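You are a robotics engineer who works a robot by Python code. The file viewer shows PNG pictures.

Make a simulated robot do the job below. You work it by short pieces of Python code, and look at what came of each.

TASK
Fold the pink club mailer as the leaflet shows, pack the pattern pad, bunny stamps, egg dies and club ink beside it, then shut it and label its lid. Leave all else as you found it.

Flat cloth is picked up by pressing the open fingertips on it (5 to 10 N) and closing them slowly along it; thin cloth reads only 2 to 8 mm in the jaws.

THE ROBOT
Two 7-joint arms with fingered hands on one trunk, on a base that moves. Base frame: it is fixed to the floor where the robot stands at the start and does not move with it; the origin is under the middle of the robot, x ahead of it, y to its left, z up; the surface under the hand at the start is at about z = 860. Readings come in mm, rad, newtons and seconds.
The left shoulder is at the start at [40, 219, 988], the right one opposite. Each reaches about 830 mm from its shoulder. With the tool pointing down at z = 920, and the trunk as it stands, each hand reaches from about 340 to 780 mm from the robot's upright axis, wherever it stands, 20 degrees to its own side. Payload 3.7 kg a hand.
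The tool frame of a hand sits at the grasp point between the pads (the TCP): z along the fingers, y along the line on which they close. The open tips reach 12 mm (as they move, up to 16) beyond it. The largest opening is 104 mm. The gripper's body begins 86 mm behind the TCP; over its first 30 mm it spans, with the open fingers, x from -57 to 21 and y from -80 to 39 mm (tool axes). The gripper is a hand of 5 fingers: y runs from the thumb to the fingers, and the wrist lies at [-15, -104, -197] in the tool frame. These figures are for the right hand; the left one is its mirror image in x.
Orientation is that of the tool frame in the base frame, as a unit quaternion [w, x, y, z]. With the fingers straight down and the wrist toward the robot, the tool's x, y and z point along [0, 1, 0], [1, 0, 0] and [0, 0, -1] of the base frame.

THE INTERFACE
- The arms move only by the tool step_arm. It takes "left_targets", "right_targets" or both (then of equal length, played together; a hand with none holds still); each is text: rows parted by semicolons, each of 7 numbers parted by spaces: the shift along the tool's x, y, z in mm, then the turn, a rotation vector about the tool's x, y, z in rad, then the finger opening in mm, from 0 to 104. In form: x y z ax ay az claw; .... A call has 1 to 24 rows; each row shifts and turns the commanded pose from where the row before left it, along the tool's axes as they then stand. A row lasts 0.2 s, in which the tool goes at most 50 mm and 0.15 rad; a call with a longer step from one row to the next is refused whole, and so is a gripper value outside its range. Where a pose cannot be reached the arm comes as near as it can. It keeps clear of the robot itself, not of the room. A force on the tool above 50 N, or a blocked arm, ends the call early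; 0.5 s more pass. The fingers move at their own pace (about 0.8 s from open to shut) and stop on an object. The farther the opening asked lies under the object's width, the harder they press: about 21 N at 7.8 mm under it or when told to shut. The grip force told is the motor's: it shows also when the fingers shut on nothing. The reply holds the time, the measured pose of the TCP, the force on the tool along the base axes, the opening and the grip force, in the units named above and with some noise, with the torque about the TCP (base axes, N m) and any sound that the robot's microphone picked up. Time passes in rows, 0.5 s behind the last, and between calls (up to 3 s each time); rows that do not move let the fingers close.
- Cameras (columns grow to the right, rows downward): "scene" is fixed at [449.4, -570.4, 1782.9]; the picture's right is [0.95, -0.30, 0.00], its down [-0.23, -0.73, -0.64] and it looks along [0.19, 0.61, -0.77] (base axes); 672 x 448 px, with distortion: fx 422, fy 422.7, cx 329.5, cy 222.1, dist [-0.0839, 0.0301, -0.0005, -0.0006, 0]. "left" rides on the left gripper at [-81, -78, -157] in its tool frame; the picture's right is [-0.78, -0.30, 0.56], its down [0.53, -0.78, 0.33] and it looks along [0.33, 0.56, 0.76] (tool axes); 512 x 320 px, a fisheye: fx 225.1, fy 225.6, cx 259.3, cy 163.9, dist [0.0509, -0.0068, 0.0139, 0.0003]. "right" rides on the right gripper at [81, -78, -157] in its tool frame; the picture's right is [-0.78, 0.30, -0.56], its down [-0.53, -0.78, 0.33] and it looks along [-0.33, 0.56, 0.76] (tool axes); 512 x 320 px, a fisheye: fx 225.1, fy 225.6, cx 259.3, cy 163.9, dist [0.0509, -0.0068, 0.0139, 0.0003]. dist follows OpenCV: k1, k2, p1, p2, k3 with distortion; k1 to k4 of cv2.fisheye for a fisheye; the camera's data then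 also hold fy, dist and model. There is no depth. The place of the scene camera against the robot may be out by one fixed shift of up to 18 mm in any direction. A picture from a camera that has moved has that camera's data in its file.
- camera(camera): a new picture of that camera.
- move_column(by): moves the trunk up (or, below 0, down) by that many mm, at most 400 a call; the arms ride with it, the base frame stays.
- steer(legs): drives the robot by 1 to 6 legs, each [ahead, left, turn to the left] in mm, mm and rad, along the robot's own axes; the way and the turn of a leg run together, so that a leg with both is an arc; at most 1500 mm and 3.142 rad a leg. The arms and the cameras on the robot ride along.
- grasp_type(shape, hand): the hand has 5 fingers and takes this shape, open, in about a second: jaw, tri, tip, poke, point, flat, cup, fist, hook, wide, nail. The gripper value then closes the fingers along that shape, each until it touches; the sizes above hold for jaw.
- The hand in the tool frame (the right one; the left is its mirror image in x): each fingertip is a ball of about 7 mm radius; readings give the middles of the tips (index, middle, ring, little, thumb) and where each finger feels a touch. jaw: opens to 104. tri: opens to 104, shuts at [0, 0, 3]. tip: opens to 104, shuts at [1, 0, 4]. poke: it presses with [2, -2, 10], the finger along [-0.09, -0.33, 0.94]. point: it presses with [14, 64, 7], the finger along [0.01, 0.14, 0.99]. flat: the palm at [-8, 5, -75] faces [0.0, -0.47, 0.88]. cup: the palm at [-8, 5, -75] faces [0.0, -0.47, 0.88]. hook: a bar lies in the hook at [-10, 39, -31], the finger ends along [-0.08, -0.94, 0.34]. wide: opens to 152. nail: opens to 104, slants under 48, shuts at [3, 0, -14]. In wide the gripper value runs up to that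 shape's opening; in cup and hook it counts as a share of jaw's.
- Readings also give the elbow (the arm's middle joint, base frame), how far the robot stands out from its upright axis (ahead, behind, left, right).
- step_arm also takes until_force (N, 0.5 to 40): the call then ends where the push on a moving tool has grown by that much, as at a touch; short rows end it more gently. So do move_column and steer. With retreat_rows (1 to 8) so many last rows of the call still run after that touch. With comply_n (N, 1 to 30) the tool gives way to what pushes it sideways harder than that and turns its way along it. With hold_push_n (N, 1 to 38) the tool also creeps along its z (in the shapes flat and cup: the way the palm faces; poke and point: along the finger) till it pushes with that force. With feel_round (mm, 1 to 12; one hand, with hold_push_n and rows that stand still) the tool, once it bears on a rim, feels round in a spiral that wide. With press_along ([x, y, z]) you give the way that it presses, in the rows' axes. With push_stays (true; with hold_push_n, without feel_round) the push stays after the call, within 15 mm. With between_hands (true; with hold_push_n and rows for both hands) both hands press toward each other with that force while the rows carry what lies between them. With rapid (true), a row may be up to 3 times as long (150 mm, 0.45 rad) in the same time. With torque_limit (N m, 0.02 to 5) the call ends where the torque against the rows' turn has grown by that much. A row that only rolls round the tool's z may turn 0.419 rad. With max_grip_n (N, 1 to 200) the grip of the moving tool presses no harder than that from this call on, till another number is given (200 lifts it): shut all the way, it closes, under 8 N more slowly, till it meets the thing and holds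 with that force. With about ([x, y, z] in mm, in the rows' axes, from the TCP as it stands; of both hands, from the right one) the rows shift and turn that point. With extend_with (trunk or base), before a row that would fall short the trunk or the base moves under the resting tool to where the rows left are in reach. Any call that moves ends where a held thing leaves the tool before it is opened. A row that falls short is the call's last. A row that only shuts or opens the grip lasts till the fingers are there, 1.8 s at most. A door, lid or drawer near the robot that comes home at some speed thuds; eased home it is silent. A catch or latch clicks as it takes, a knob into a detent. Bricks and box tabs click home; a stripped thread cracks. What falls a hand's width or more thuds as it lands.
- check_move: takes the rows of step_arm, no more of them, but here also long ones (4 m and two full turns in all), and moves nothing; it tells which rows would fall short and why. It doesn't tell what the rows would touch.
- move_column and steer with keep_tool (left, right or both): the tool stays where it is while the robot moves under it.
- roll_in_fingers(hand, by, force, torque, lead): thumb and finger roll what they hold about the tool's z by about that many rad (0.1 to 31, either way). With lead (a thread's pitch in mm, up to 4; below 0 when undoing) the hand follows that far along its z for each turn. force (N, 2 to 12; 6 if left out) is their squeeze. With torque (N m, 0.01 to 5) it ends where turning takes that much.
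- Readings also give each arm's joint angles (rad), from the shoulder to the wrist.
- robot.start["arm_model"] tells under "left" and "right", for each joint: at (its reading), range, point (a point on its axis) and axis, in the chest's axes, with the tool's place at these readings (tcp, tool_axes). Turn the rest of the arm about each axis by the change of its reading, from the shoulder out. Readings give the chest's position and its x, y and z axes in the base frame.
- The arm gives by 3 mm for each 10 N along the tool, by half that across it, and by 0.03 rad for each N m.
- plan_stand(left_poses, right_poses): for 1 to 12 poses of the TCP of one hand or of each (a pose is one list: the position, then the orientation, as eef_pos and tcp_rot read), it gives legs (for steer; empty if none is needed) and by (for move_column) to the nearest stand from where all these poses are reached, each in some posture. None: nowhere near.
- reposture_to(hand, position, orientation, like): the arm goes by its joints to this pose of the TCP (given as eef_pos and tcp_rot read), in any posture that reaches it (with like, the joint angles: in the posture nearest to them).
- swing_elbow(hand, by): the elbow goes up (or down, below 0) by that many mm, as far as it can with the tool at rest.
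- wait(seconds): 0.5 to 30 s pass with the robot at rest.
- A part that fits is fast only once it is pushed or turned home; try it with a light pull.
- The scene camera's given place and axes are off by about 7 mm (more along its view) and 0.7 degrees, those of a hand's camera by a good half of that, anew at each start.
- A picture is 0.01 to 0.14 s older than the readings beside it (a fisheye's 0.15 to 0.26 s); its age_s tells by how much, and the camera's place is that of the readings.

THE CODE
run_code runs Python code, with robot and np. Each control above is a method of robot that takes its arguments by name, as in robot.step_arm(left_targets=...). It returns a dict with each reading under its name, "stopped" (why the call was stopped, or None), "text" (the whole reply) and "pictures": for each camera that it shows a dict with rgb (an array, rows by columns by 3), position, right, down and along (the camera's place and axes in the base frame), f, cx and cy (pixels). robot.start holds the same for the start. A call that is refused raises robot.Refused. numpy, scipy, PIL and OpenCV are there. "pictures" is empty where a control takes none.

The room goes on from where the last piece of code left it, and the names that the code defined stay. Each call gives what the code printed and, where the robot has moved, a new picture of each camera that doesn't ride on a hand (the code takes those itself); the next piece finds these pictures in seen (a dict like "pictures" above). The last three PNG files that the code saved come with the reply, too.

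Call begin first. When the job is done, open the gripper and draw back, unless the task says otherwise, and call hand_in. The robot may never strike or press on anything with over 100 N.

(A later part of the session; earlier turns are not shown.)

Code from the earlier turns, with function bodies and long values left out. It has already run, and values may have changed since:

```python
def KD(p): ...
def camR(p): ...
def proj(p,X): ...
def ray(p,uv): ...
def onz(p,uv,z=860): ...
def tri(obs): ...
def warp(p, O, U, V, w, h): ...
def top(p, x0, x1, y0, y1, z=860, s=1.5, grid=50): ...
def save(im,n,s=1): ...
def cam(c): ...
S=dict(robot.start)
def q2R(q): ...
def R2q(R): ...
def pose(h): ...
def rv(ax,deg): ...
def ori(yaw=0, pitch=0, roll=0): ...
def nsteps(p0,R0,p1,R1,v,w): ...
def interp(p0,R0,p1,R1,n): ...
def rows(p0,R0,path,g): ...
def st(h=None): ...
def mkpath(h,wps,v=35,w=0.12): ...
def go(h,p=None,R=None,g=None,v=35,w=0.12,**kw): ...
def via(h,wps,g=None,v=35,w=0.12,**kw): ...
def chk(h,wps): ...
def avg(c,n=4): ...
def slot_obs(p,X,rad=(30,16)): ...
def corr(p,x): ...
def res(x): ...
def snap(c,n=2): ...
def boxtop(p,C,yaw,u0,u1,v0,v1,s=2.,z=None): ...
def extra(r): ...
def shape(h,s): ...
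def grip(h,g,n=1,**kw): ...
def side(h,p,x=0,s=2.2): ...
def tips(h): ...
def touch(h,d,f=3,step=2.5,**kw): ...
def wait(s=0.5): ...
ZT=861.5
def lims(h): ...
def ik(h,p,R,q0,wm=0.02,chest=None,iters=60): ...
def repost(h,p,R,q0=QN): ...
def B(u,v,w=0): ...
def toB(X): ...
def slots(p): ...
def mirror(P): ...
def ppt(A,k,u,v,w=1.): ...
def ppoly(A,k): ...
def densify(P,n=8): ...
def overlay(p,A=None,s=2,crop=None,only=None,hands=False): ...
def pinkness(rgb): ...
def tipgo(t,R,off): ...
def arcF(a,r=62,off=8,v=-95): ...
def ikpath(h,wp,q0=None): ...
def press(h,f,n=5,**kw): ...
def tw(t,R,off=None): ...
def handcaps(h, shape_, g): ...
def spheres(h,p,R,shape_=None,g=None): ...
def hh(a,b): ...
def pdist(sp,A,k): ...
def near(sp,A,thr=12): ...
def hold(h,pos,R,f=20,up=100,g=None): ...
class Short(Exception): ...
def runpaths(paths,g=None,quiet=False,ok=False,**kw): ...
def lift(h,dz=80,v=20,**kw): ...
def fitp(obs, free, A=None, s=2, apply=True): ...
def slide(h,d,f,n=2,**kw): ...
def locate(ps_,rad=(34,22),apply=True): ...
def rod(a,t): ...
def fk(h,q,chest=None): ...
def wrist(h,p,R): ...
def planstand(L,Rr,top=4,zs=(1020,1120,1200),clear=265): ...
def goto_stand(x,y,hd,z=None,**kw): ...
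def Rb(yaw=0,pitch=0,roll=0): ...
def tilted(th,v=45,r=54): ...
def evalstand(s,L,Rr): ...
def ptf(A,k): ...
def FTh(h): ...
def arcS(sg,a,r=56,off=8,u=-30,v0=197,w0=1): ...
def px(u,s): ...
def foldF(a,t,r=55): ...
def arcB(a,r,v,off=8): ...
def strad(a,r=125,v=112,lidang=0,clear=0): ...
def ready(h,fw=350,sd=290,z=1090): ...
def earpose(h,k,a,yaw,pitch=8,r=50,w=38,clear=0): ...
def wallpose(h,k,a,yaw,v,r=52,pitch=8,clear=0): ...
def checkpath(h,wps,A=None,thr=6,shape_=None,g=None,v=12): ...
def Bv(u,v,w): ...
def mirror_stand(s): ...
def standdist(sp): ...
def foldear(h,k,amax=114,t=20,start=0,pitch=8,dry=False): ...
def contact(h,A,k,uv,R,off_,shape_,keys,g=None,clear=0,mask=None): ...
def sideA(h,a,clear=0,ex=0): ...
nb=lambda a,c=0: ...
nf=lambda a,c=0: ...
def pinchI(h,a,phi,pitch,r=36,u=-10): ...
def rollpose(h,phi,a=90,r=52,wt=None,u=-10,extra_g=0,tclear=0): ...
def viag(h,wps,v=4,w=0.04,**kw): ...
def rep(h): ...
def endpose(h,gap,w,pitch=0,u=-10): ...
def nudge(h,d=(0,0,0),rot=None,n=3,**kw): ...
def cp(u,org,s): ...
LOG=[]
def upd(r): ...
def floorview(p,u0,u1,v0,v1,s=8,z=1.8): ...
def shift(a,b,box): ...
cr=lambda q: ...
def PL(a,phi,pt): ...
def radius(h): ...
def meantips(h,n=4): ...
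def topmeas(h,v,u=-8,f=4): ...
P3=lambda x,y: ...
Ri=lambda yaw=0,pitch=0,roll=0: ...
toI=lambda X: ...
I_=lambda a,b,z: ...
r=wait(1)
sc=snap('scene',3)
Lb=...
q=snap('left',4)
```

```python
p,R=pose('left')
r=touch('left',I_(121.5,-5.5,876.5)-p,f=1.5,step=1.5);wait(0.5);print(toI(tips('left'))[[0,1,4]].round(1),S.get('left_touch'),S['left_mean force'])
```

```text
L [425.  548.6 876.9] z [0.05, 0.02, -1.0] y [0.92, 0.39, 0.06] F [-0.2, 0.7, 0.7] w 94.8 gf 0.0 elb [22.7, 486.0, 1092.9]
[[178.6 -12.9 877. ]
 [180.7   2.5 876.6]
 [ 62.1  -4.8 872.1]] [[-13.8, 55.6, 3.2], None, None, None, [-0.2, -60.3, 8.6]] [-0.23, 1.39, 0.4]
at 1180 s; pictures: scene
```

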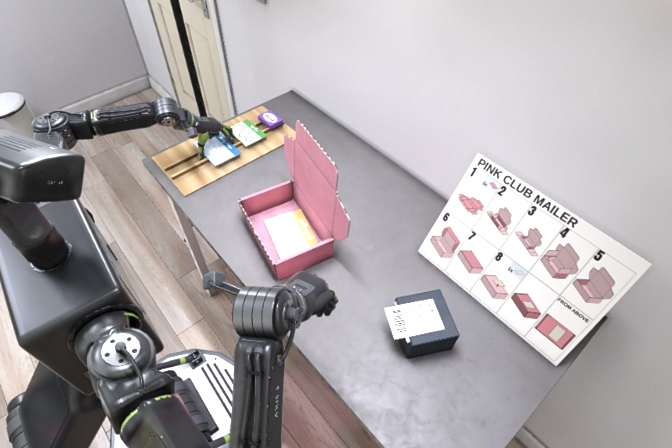

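```python
go('left',I_(122,-3.3,877.8),Ri(0,3),v=2,quiet=True);wait(0.5);print(toI(tips('left'))[[0,1,4]].round(1),S.get('left_touch'),S['left_mean force'])
grip('left',70,6,max_grip_n=7);print(toI(tips('left'))[[0,1,4]].round(1),S.get('left_touch'),S['left_grasp_force'],S['left_contact_force'])
lift('left',12,v=3)
for i in range(4):
    wait(1.5);print(S['t'],S.get('left_touch'),S['left_fingertips'][4],S['left_mean force'],S['left_gripper_width'])
q=snap('left',3);save(q['rgb'],'l1',3)
```

```text
[[174.5 -13.2 875.8]
 [181.    3.4 877.9]
 [ 64.5  -3.6 874.4]] [[-9.4, 45.9, -3.5], None, None, None, [-0.5, -50.5, -9.4]] [-0.27, 0.11, -0.07]
[[178.7 -13.4 876.2]
 [176.    5.8 875.9]
 [ 69.3  -4.4 872.3]] [[-8.7, 47.9, -1.5], [8.8, 47.9, 4.2], None, None, [-0.4, -48.0, -6.0]] 7.1 [-0.6, -0.5, 1.2]
1188.2 [[-7.6, 48.1, -3.0], [8.7, 48.0, 3.8], None, None, [-0.9, -48.6, -6.2]] [-0.1, -54.5, 2.7] [-0.25, 0.11, -0.24] 91.5
1189.7 [[-7.6, 48.3, -2.9], [9.0, 48.1, 4.2], None, None, [-0.6, -48.1, -6.6]] [-0.1, -54.5, 2.7] [-0.28, 0.31, -0.43] 91.5
1191.2 [[-9.2, 47.3, -2.0], [8.3, 47.5, 3.7], None, None, [-1.0, -48.6, -7.4]] [1.4, -55.4, 2.4] [0.07, -0.02, -0.29] 92.6
1192.7 [[-9.1, 48.0, -2.6], [9.6, 47.7, 4.7], None, None, [-0.4, -48.4, -6.7]] [-0.1, -54.4, 2.1] [0.1, 0.04, -0.36] 91.9
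at 1193 s; pictures: scene, l1.png
```

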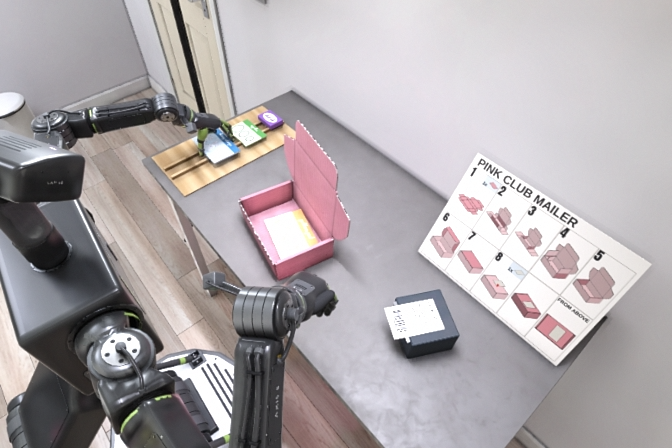

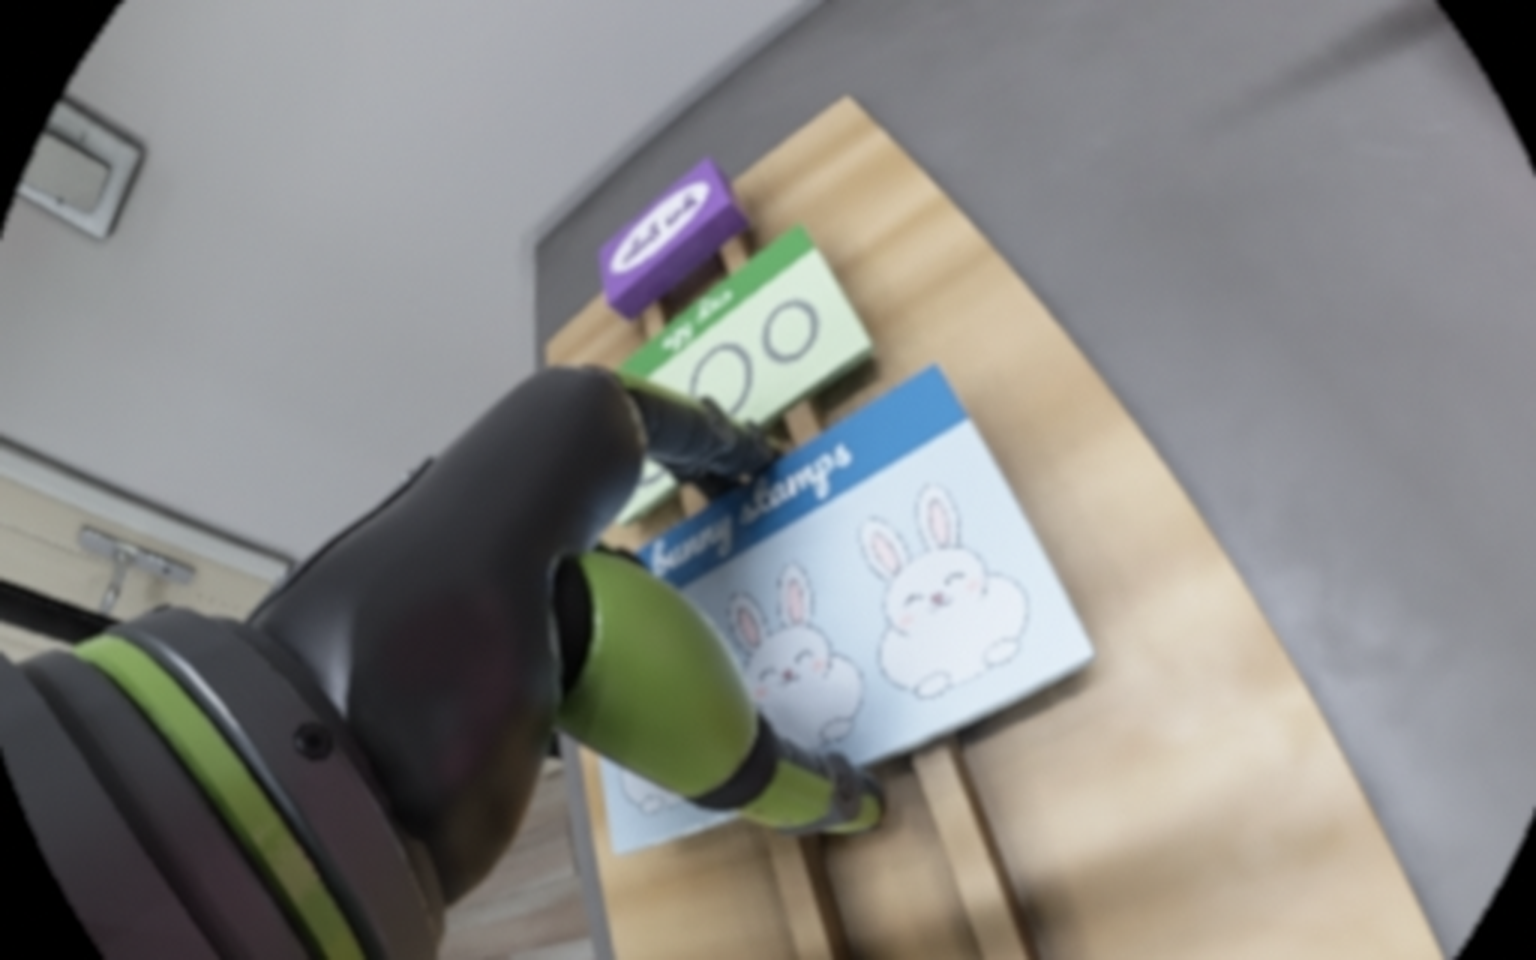

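```python
p,R=pose('left')
via('left',[(p+[0,0,40],R),(B(-20,290,80),Rb(5,3)),(B(-12,220,104),Rb(2,3)),(B(-5,-5,104),Rb(0,3)),(B(0,-8,85),Rb(0,3))],v=18,quiet=True)
print(S.get('left_touch'));print(toB(tips('left'))[[0,1,4]].round(1))
q=snap('left',3);save(overlay(q,s=3,only=['F','B']),'l1')
```

```text
[[-8.4, 45.2, 0.6], [9.3, 46.2, 3.6], None, None, [-0.2, -49.1, -6.0]]
[[ 51.8 -18.1  81.5]
 [ 49.9  -1.3  82.9]
 [-55.8 -10.   80.1]]
at 1200 s; pictures: scene, l1.png
```

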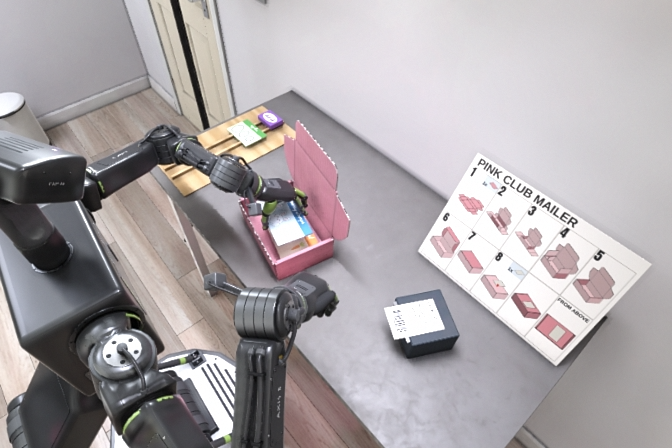

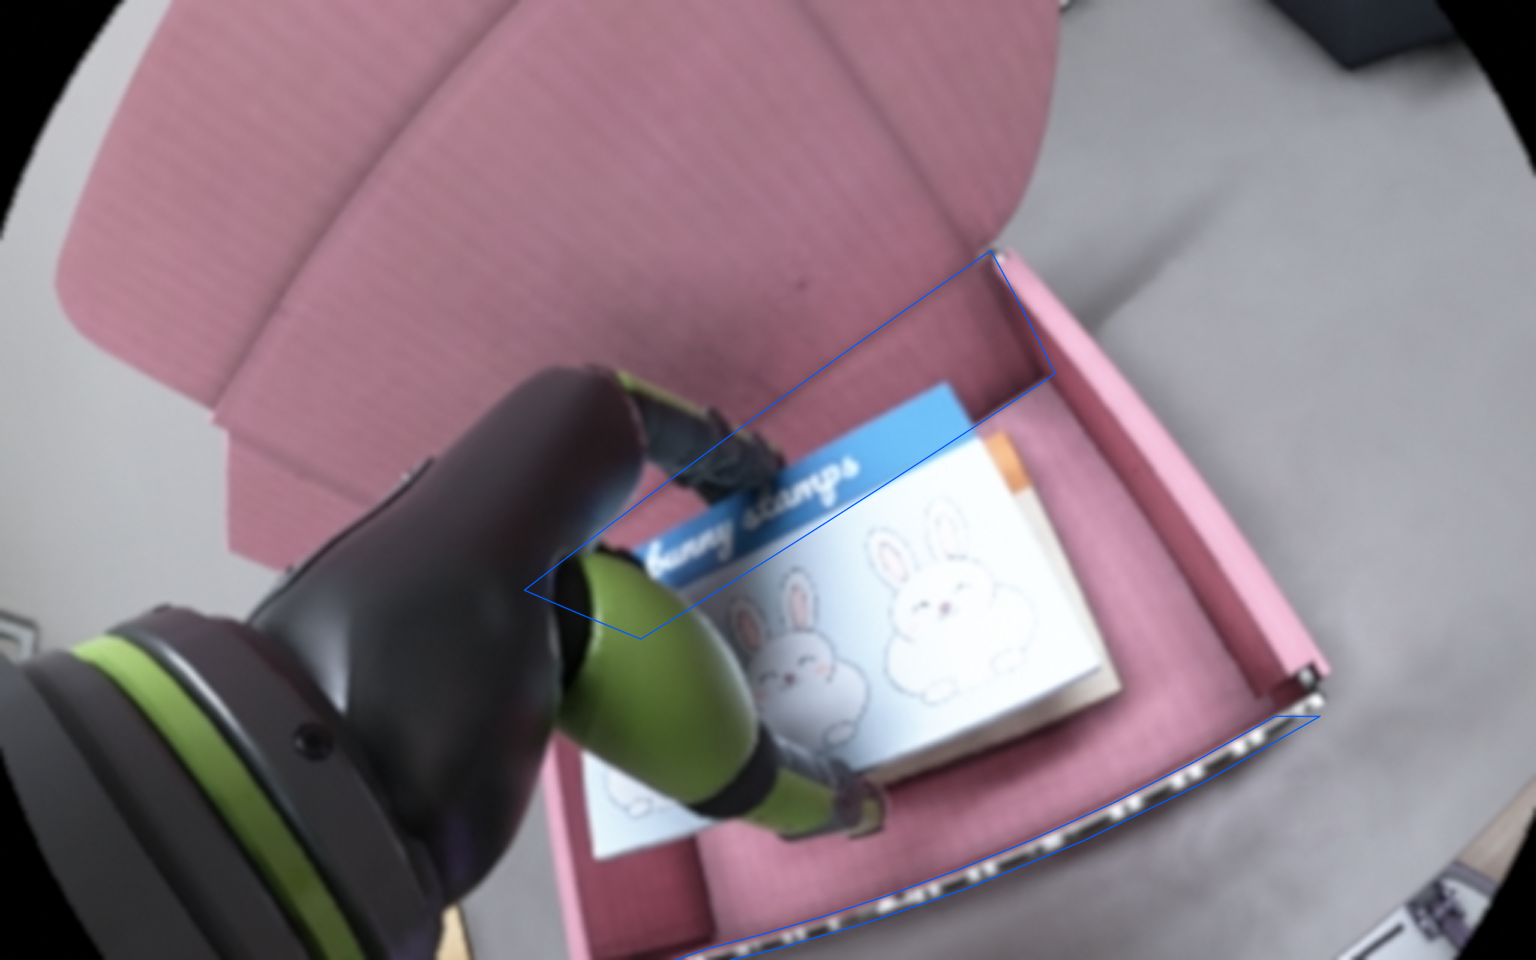

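```python
go('left',B(6,-6,36),Rb(0,3),v=10,quiet=True)
r=touch('left',[0,0,-24],f=1.5,step=1.5);print(toB(tips('left'))[[0,1,4]].round(1),S.get('left_touch'))
grip('left',98,3);grip('left',104,3);print(S.get('left_touch'),toB(tips('left'))[[0,1,4]].round(1))
lift('left',15,v=4);print(S.get('left_touch'))
lift('left',100,v=15)
q=snap('left',3);save(q['rgb'],'l1',3)
```

```text
(touch: stopped in row 14 (lef)
L [564.2 138.7 880.4] z [0.05, 0.01, -1.0] y [0.98, 0.18, 0.05] F [0.1, 1.1, 1.5] w 90.3 gf 7.0 elb [291.0, 378.3, 1028.0]
[[ 60.7 -13.8  17.7]
 [ 59.5   1.8  17.9]
 [-47.4  -6.2  12.9]] [[-8.4, 48.3, -1.8], [8.7, 49.1, 4.6], None, None, [0.0, -47.2, -6.2]]
None [[ 62.7 -14.6  17.9]
 [ 63.1   3.5  17.2]
 [-54.4  -5.2  13.7]]
None
at 1211 s; pictures: scene, l1.png
```

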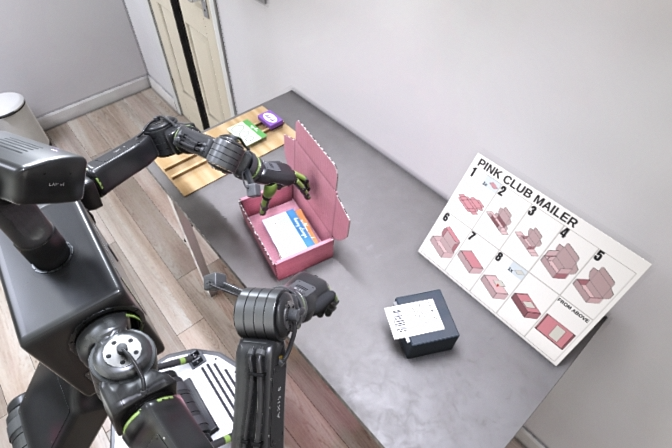

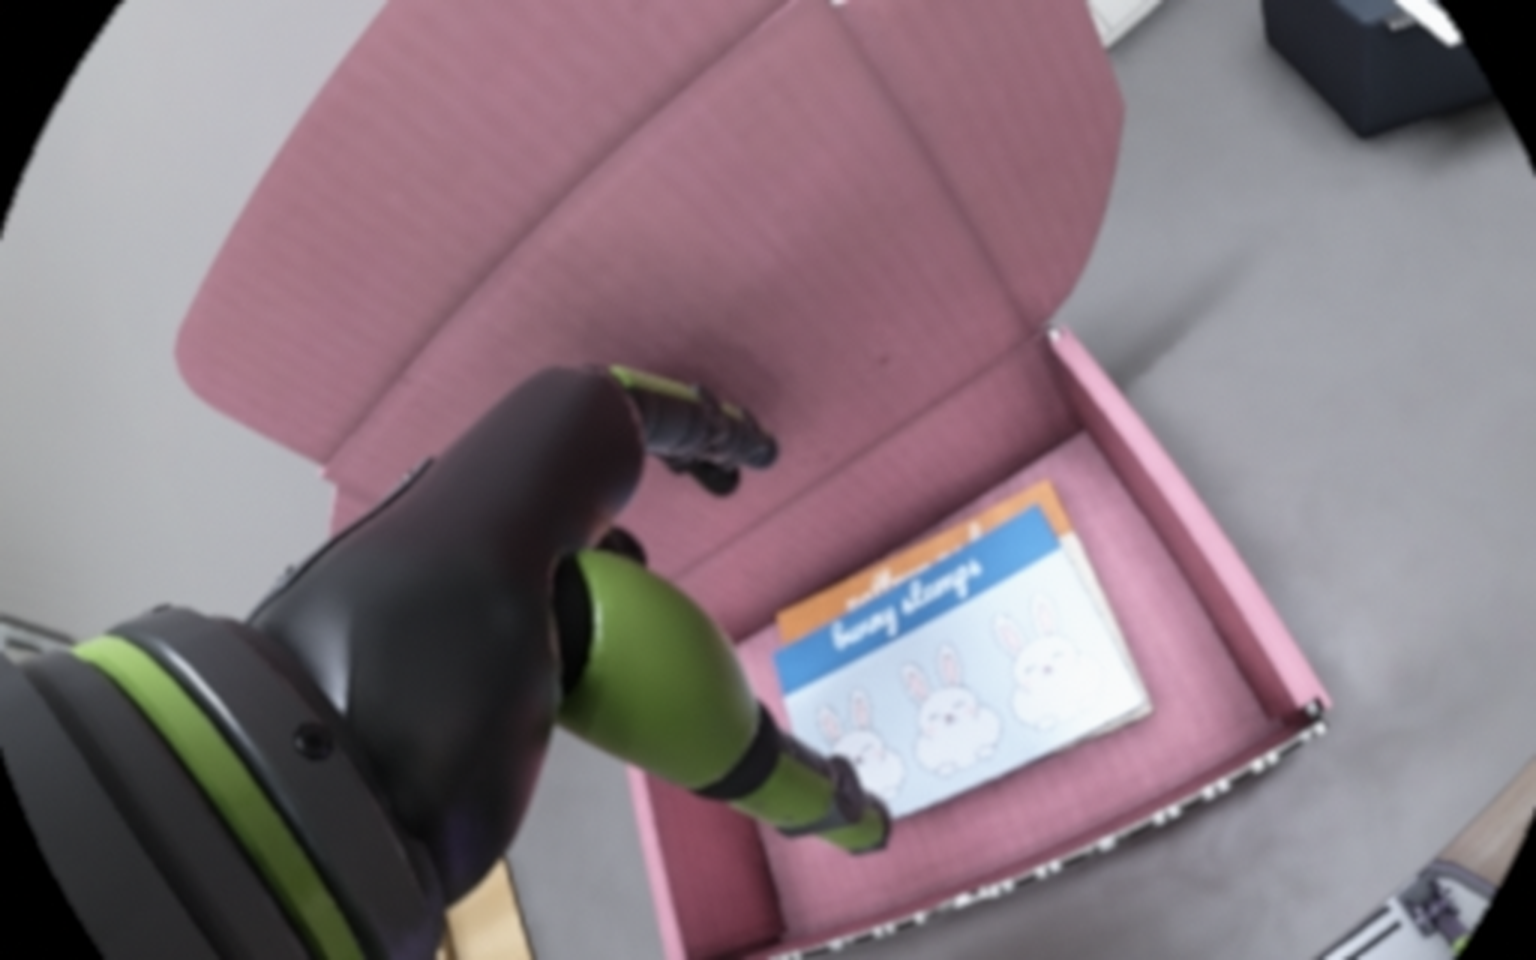

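```python
evalstand((104,-50,20,1120),[(I_(238,-3,877),Ri(0,2)),(I_(238,-3,960),Ri(0,2)),(I_(340,-3,880),Ri(0,0))],[])
via('left',[(B(-12,0,125),Rb(0,3)),(B(-25,240,125),Rb(5,3)),(I_(238.5,-2,950),Ri(0,2))],g=96,v=30,quiet=True)
go('left',I_(238.5,-2,903),Ri(0,2),v=15,quiet=True);wait(0.5);print(toI(tips('left'))[[0,1,4]].round(1))
q=snap('left',4);save(q['rgb'],'l1',3)
save(boxtop(q,I_(238.5,0,0),23.4,-80,140,-100,60,s=5,z=882),'l2')
```

```text
(104, -50, 20, 1120) clear 321 l0.94(q4 1.1) l0.81(q4 1.1) l-1.00(q4 0.0)
[[293.  -10.9 903.1]
 [293.6   7.3 902.7]
 [182.   -2.8 899.3]]
at 1218 s; pictures: scene, l1.png, l2.png
```

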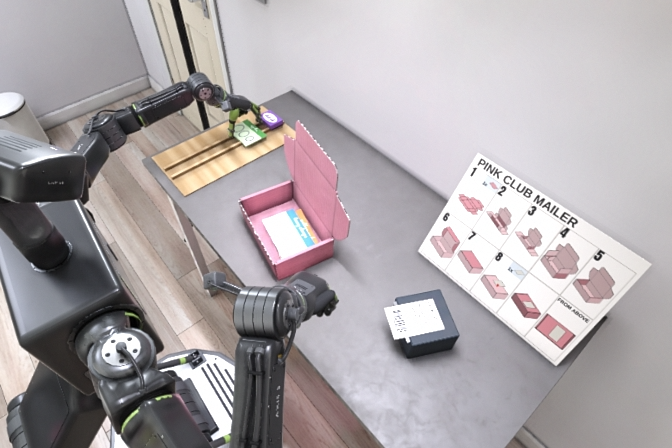

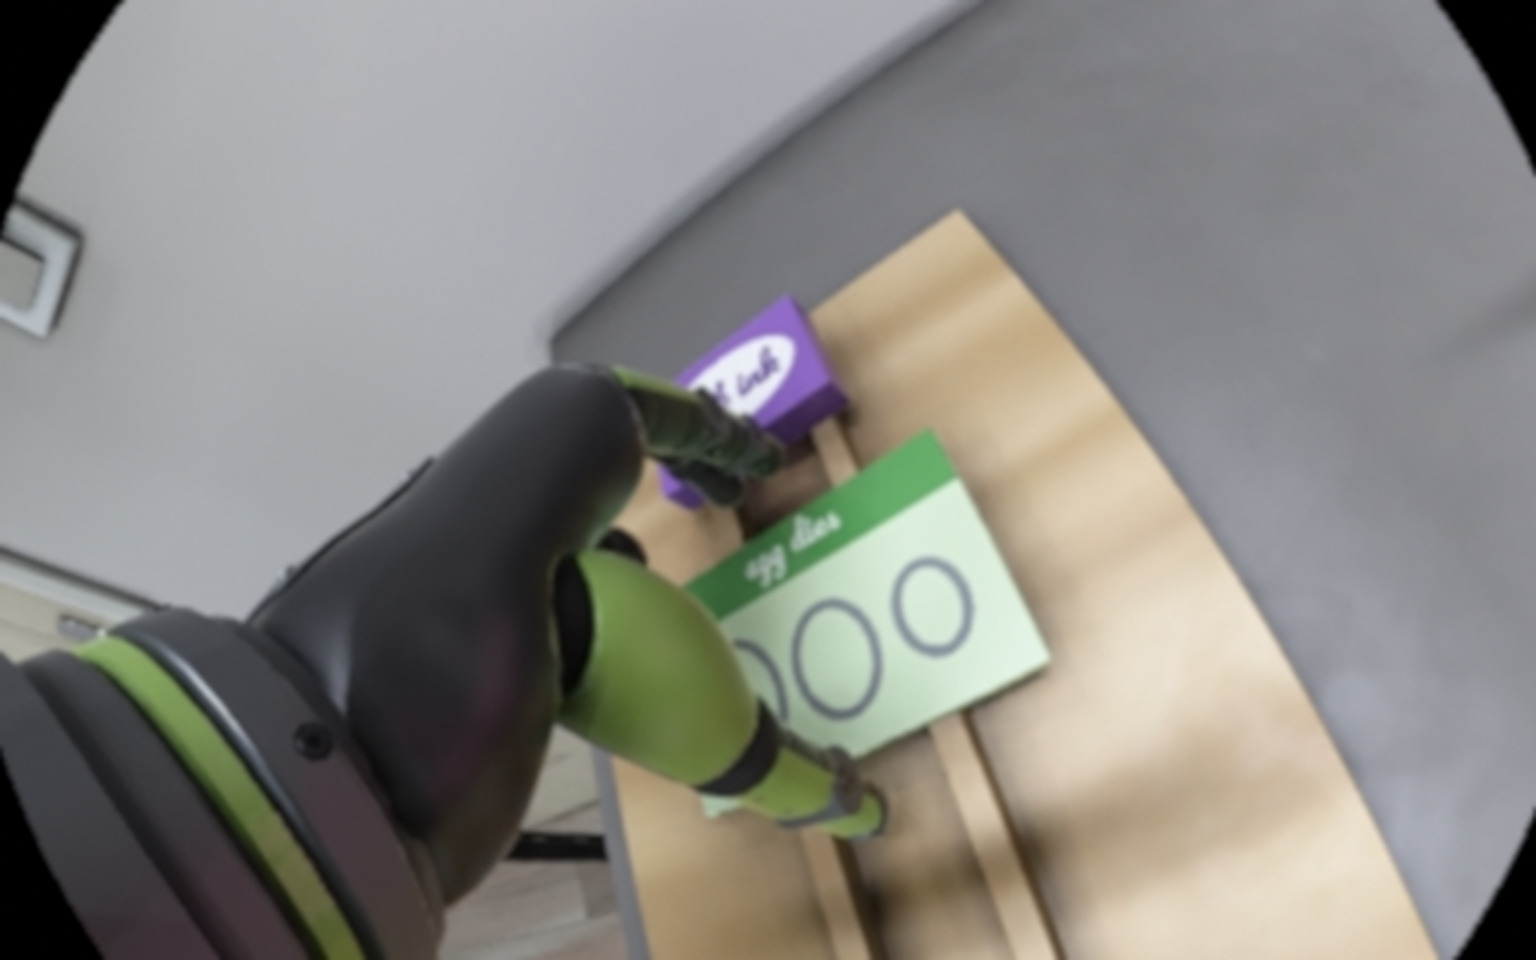

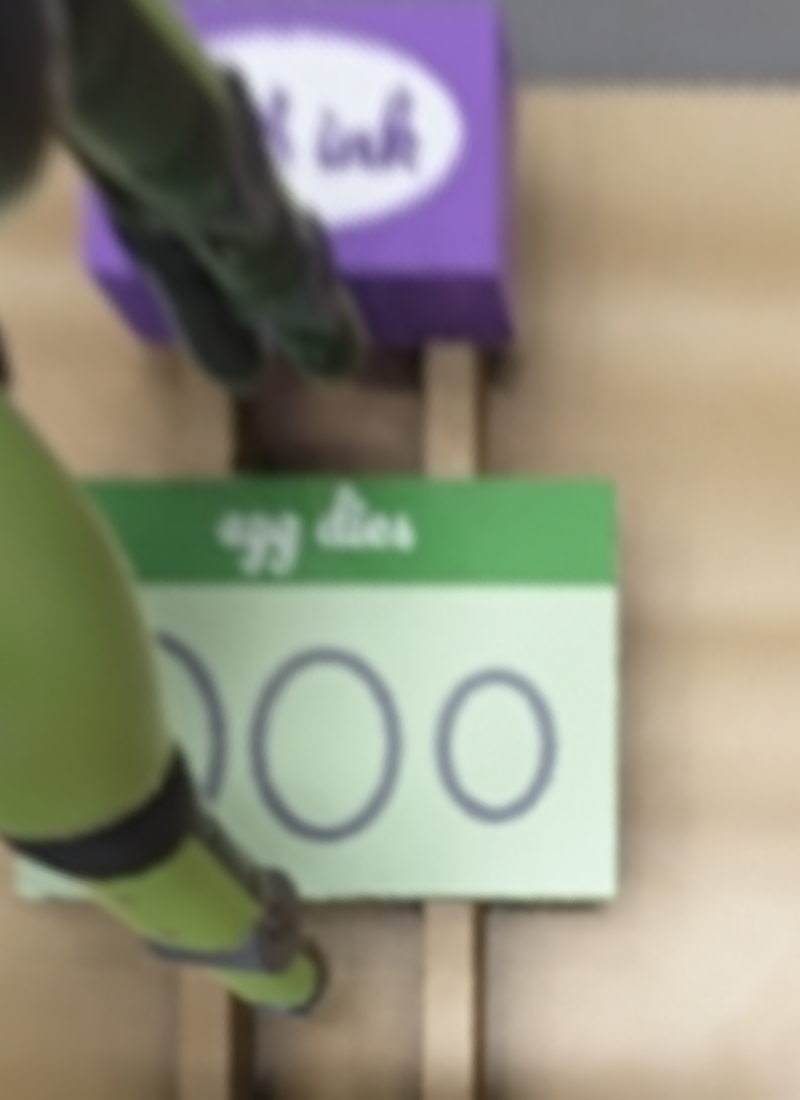

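```python
go('left',I_(241,-2.5,893),Ri(0,2),v=4,quiet=True);p,R=pose('left')
r=touch('left',I_(241,-2.5,877.8)-p,f=1.5,step=1.5);wait(0.5);print(toI(tips('left'))[[0,1,4]].round(1),S.get('left_touch'),S['left_mean force'])
grip('left',60,8,max_grip_n=7);print(toI(tips('left'))[[0,1,4]].round(1),S.get('left_touch'),S['left_grasp_force'],S['left_contact_force'])
lift('left',12,v=3)
for i in range(3):
    wait(1.5);print(S['t'],S.get('left_touch'),S['left_fingertips'][4],S['left_mean force'],S['left_gripper_width'])
q=snap('left',3);save(q['rgb'],'l1',3)
```

```text
L [533.  597.  877.6] z [0.03, 0.01, -1.0] y [0.92, 0.4, 0.03] F [0.2, -0.2, -0.4] w 94.4 gf 0.2 elb [146.0, 474.0, 1055.1]
[[295.1 -12.5 875.9]
 [295.7   5.7 875.6]
 [184.   -4.5 873.2]] None [-0.09, 0.13, 0.22]
[[286.6 -11.7 875.8]
 [285.4   6.1 875.2]
 [193.6  -3.2 872.9]] [[-9.4, 41.7, -2.1], [9.0, 42.3, -1.7], None, None, [0.0, -42.1, -2.2]] 6.6 [0.2, 0.8, -0.1]
1226.1 [[-9.0, 42.2, -1.1], [8.2, 42.3, -3.0], None, None, [-0.6, -42.1, -3.2]] [0.5, -46.9, 3.5] [-0.07, 0.23, -0.41] 79.2
1227.6 [[-8.8, 42.3, -1.1], [7.3, 43.1, -3.2], None, None, [0.2, -42.5, -2.6]] [0.5, -46.9, 3.5] [0.17, 0.12, -0.28] 79.2
1229.1 [[-9.6, 41.4, -1.1], [8.1, 42.8, -3.3], None, None, [0.8, -41.7, -3.0]] [0.5, -46.9, 3.5] [0.23, -0.02, -0.25] 79.2
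at 1229 s; pictures: scene, l1.png
```

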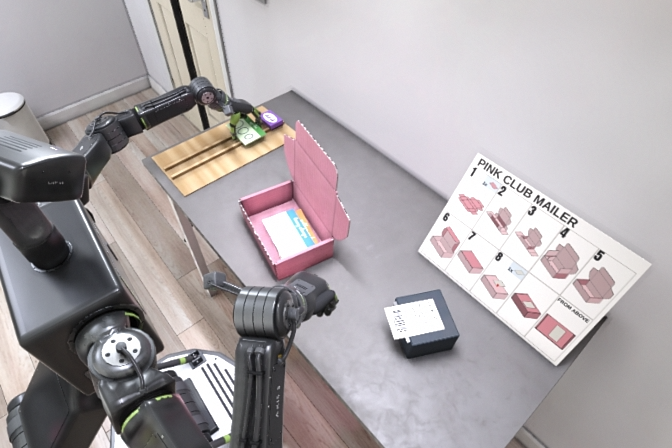

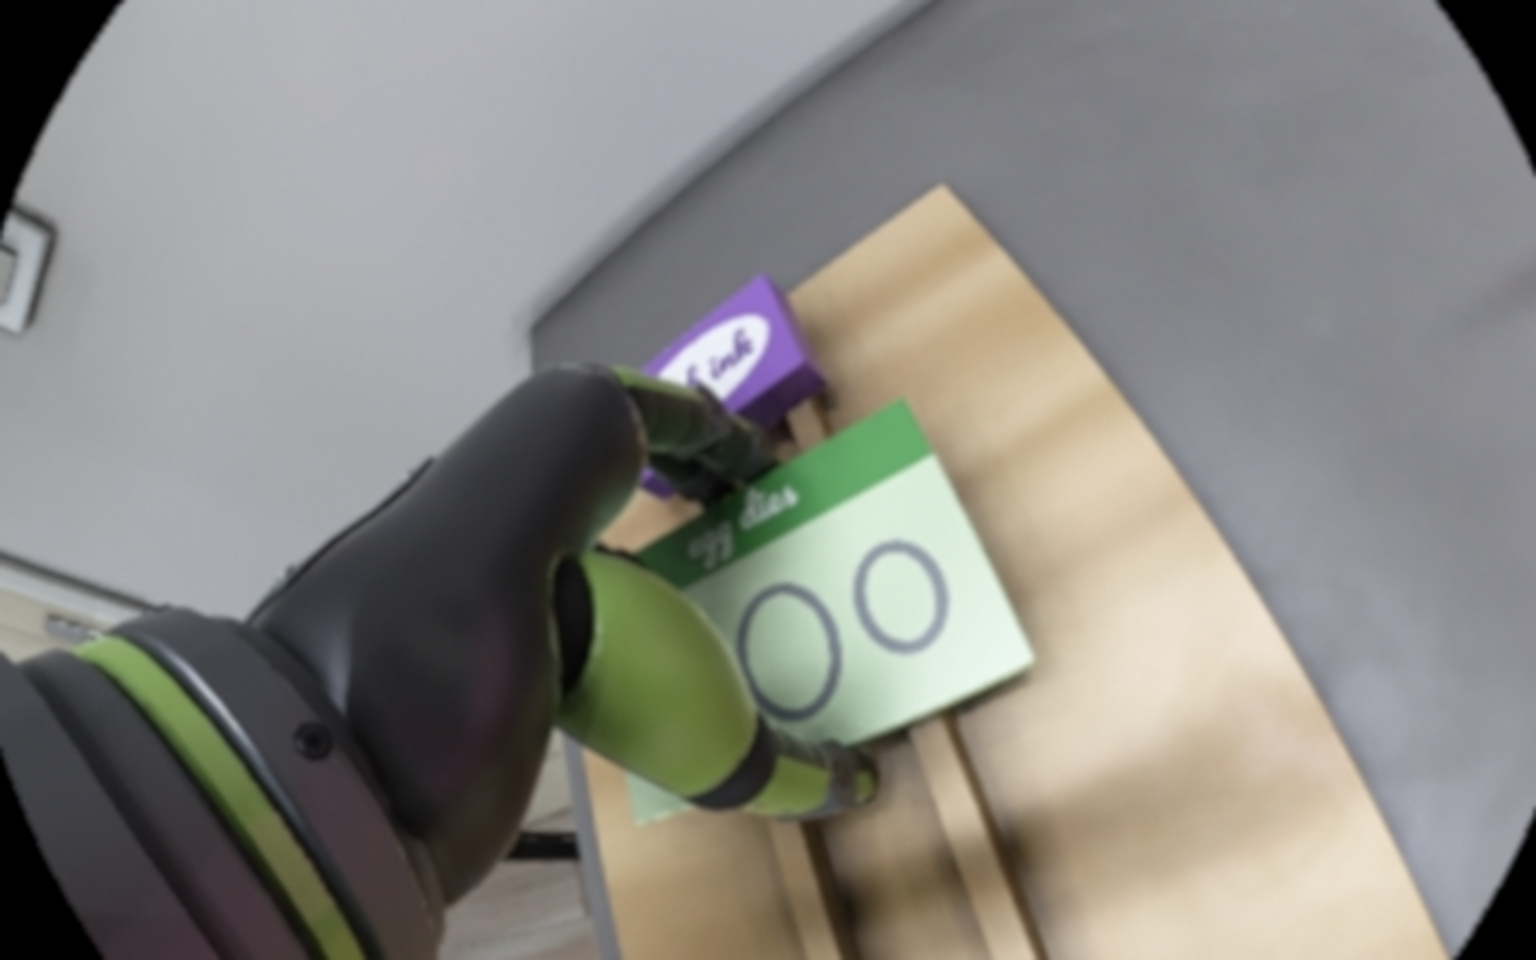

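```python
p,R=pose('left')
via('left',[(p+[0,0,35],R),(I_(150,-60,930),Ri(0,2)),(B(-20,290,80),Rb(5,2)),(B(-12,220,104),Rb(2,2)),(B(-5,-5,104),Rb(-1,2)),(B(3,-6,80),Rb(-2,2))],v=20,quiet=True)
print(S.get('left_touch'))
go('left',B(5,-6,42),Rb(-2,2),v=10,quiet=True)
r=touch('left',[0,0,-26],f=1.5,step=1.5);print(toB(tips('left'))[[0,1,4]].round(1),S.get('left_touch'))
grip('left',86,4);grip('left',94,3);print(S.get('left_touch'),toB(tips('left'))[[0,1,4]].round(1))
lift('left',15,v=4);print(S.get('left_touch'))
lift('left',95,v=15)
q=snap('left',3);save(q['rgb'],'l1',3)
```

```text
[[-8.3, 41.8, -0.9], [8.2, 42.8, -4.4], None, None, [-0.9, -40.8, -2.9]]
  (touch: stopped in row 13 (lef)
L [563.  137.8 887.8] z [0.03, 0.0, -1.0] y [0.99, 0.15, 0.03] F [-1.6, 1.3, 1.6] w 79.1 gf 7.0 elb [285.9, 379.9, 1028.9]
[[ 50.9 -16.4  24.2]
 [ 49.2   0.6  24. ]
 [-41.8  -4.4  21.3]] [[-8.6, 41.7, -0.5], [8.4, 43.6, -3.9], None, None, [0.8, -42.1, 0.1]]
None [[ 60.9 -16.9  24.6]
 [ 60.4   1.1  24.6]
 [-49.4  -4.2  22. ]]
None
at 1247 s; pictures: scene, l1.png
```

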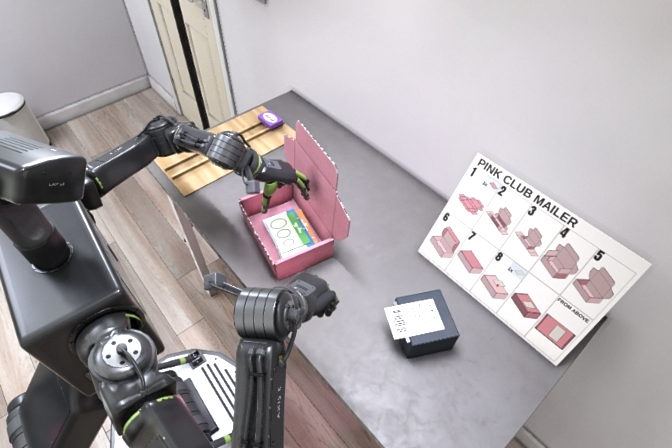

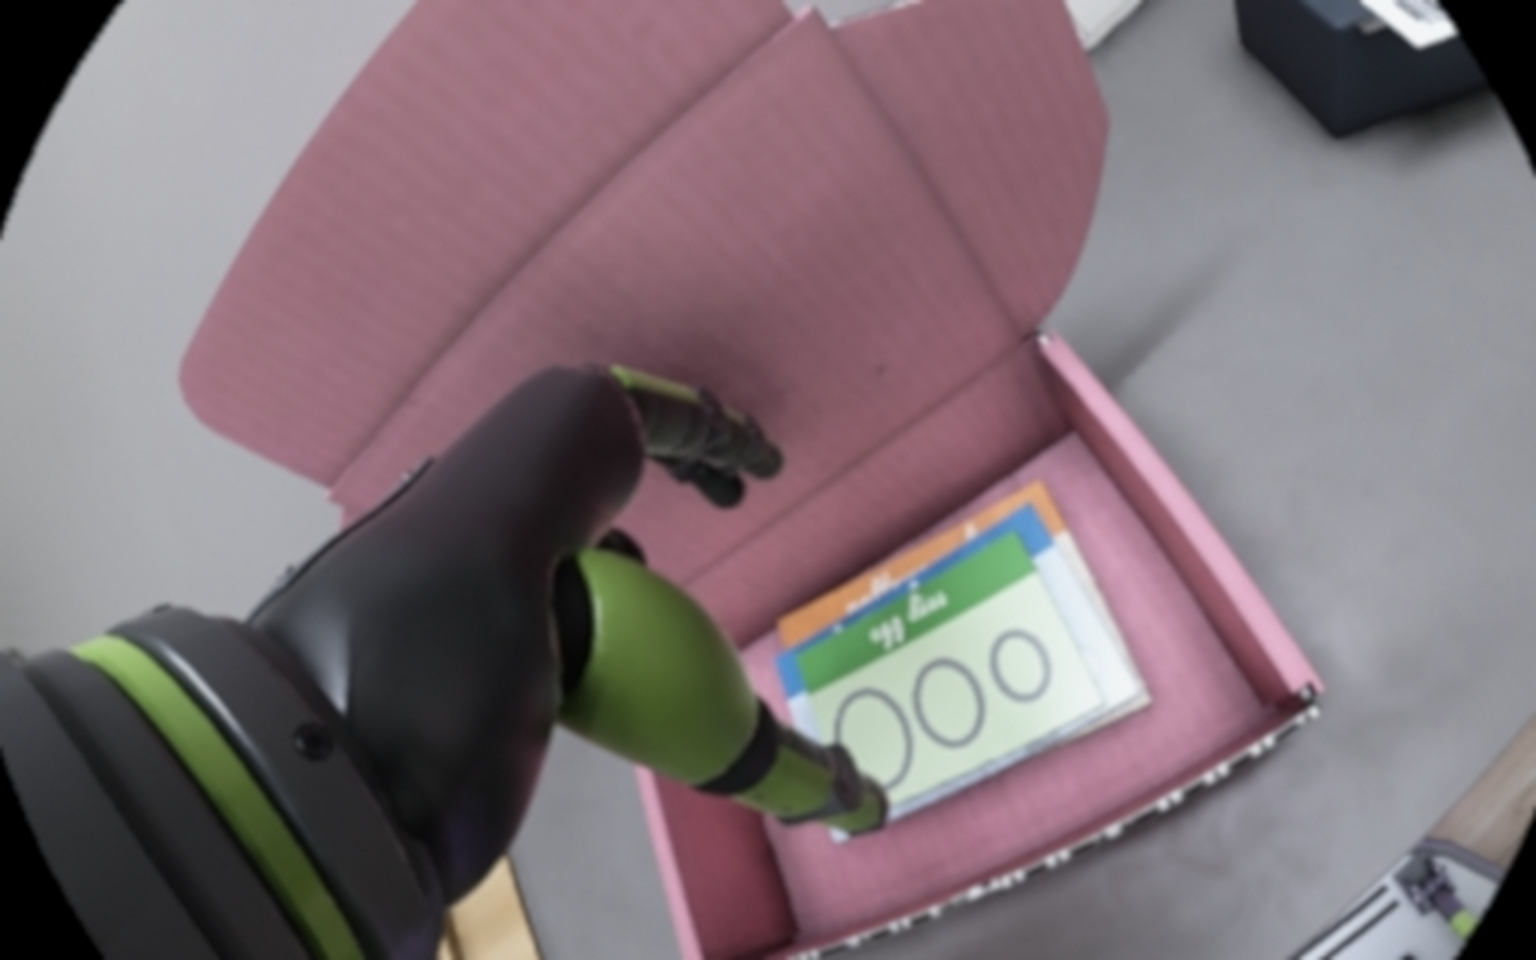

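```python
Lk=[(I_(339.5,-3,885),Ri(0,0)),(I_(339.5,-3,950),Ri(0,0))]
for s_ in [(140,20,22,1120),(130,50,20,1120),(110,90,20,1120)]: evalstand(s_,Lk,[])
via('left',[(B(-12,0,125),Rb(0,3)),(B(-40,260,125),Rb(5,0))],g=70,v=30,quiet=True)
ready('right',fw=300,sd=330,z=1100)
goto_stand(115,80,20)
go('left',I_(339.5,-3,955),Ri(0,0),quiet=True)
go('left',I_(339.5,-3,912),Ri(0,0),v=15,quiet=True);wait(0.5);print(toI(tips('left'))[[0,1,4]].round(1));st()
q=snap('left',4);save(q['rgb'],'l1',3)
save(boxtop(q,I_(339.5,0,0),23.4,-60,60,-80,60,s=5,z=893),'l2')
```

```text
(140, 20, 22, 1120) clear 261 l0.86(q4 0.9) l0.81(q4 0.9)
(130, 50, 20, 1120) clear 259 l0.88(q4 1.0) l0.79(q4 1.0)
(110, 90, 20, 1120) clear 262 l0.86(q4 1.1) l0.78(q4 1.1)
stand [112.7, 81.7, 0.348] [113.0, 83.4, 1119.2]
[[382.7 -11.4 907.9]
 [381.9   5.3 908.4]
 [298.2  -4.3 908.5]]
L [624.5 636.7 911.6] z [0.01, -0.0, -1.0] y [0.92, 0.4, 0.01] F [0.0, -0.2, -0.5] w 71.9 gf 0.1 elb [233.8, 570.2, 1061.3]
R [ 511.5 -126.2 1099.4] z [0.0, 0.0, -1.0] y [0.7, 0.71, 0.0] F [0.5, -0.4, 0.8] w 20.6 gf 0.0 elb [304.1, -416.4, 1143.0]
at 1256 s; pictures: scene, l1.png, l2.png
```

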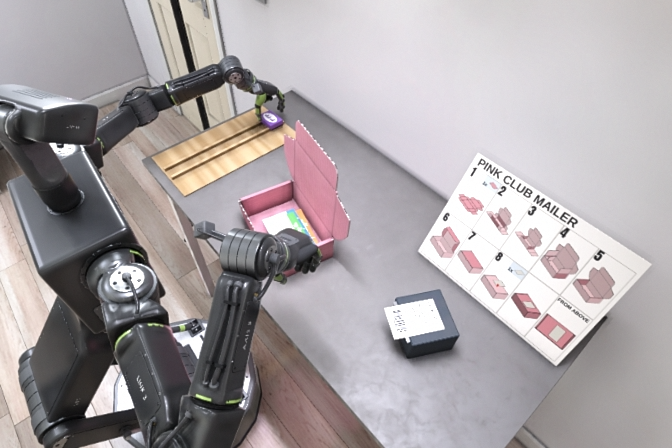

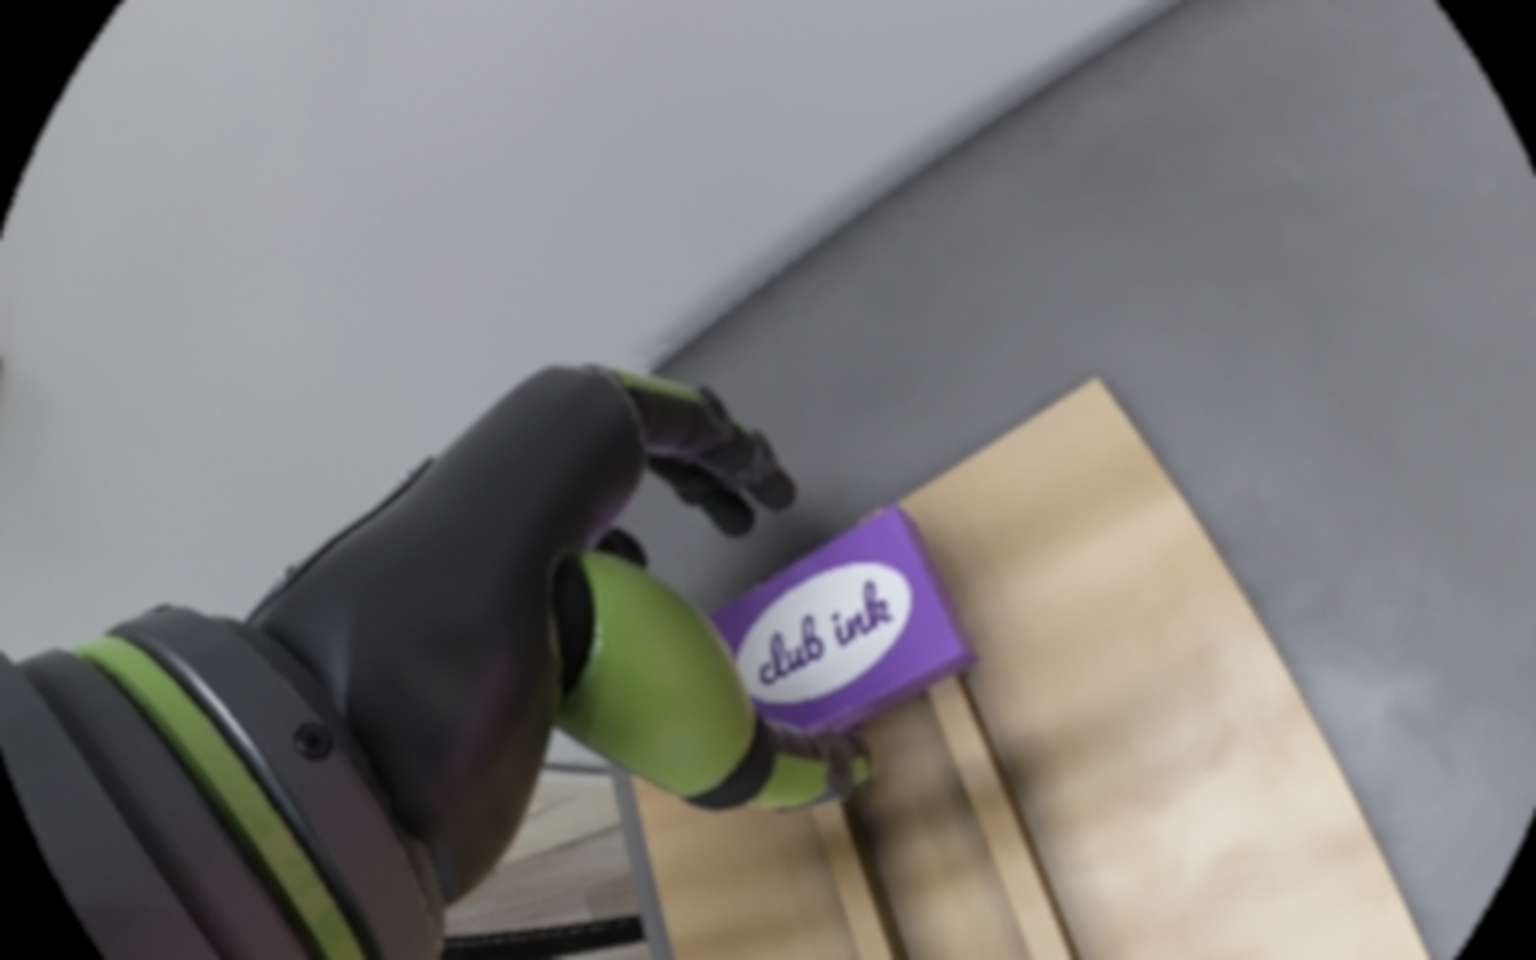

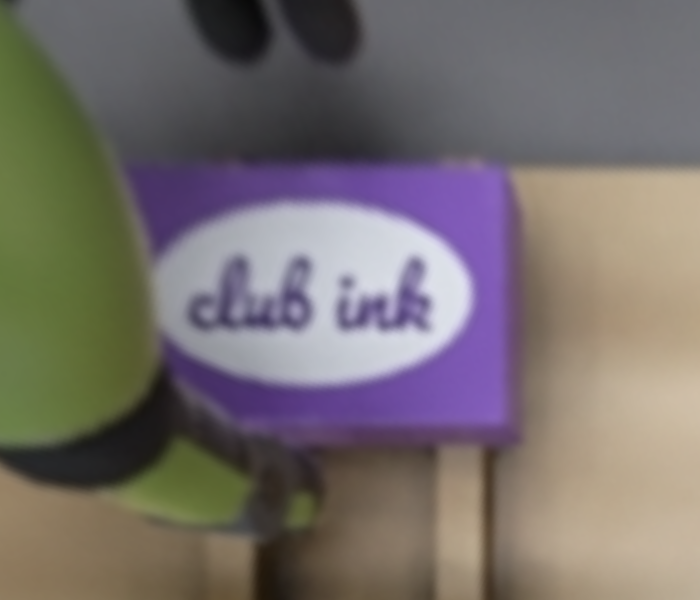

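```python
p,R=pose('left')
r=touch('left',I_(340,-2.5,886.5)-p,f=1.5,step=2);wait(0.5);print(toI(tips('left'))[[0,1,4]].round(1),S.get('left_touch'),S['left_mean force'])
grip('left',30,10,max_grip_n=8);print(toI(tips('left'))[[0,1,4]].round(1),S.get('left_touch'),S['left_grasp_force'],S['left_contact_force'])
lift('left',12,v=3)
for i in range(2):
    wait(1.5);print(S['t'],S.get('left_touch'),S['left_fingertips'][4],S['left_mean force'],S['left_gripper_width'])
q=snap('left',3);save(q['rgb'],'l1',2)
for s_ in [(113,82,20,1120),(100,-50,20,1120)]: evalstand(s_,[(B(-12,220,104),Rb(2,0)),(B(-5,-5,104),Rb(0,0)),(B(5,-5,30),Rb(0,0))],[])
```

```text
L [624.1 638.  886.9] z [0.01, -0.0, -1.0] y [0.92, 0.4, 0.01] F [-0.3, -0.4, -0.8] w 71.9 gf 0.1 elb [230.8, 571.8, 1049.1]
[[383.   -9.7 883.2]
 [382.2   7.  883.7]
 [298.5  -2.7 883.8]] None [-0.17, -0.09, 0.11]
[[368.7 -10.7 883.9]
 [369.4   6.8 883.6]
 [306.   -2.5 883.8]] [[-8.7, 24.4, 3.8], [7.5, 23.8, 3.6], None, None, [-0.7, -27.5, 2.5]] 8.1 [0.6, 0.2, -0.1]
1264.8 [[-8.9, 23.8, 3.9], [7.9, 24.3, 3.4], None, None, [0.7, -27.3, 3.2]] [-0.8, -33.8, 3.1] [-0.13, 0.11, -0.34] 45.9
1266.3 [[-9.3, 23.9, 4.1], [8.1, 23.8, 4.2], None, None, [0.2, -27.8, 3.8]] [-0.8, -33.8, 3.1] [0.12, -0.17, -0.61] 45.9
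(113, 82, 20, 1120) clear 262 l0.38(q4 2.1) l0.49(q4 1.8) l0.49(q4 1.8)
(100, -50, 20, 1120) clear 325 l0.60(q4 1.9) l0.57(q4 1.9) l0.61(q4 1.9)
at 1266 s; pictures: scene, l1.png
```

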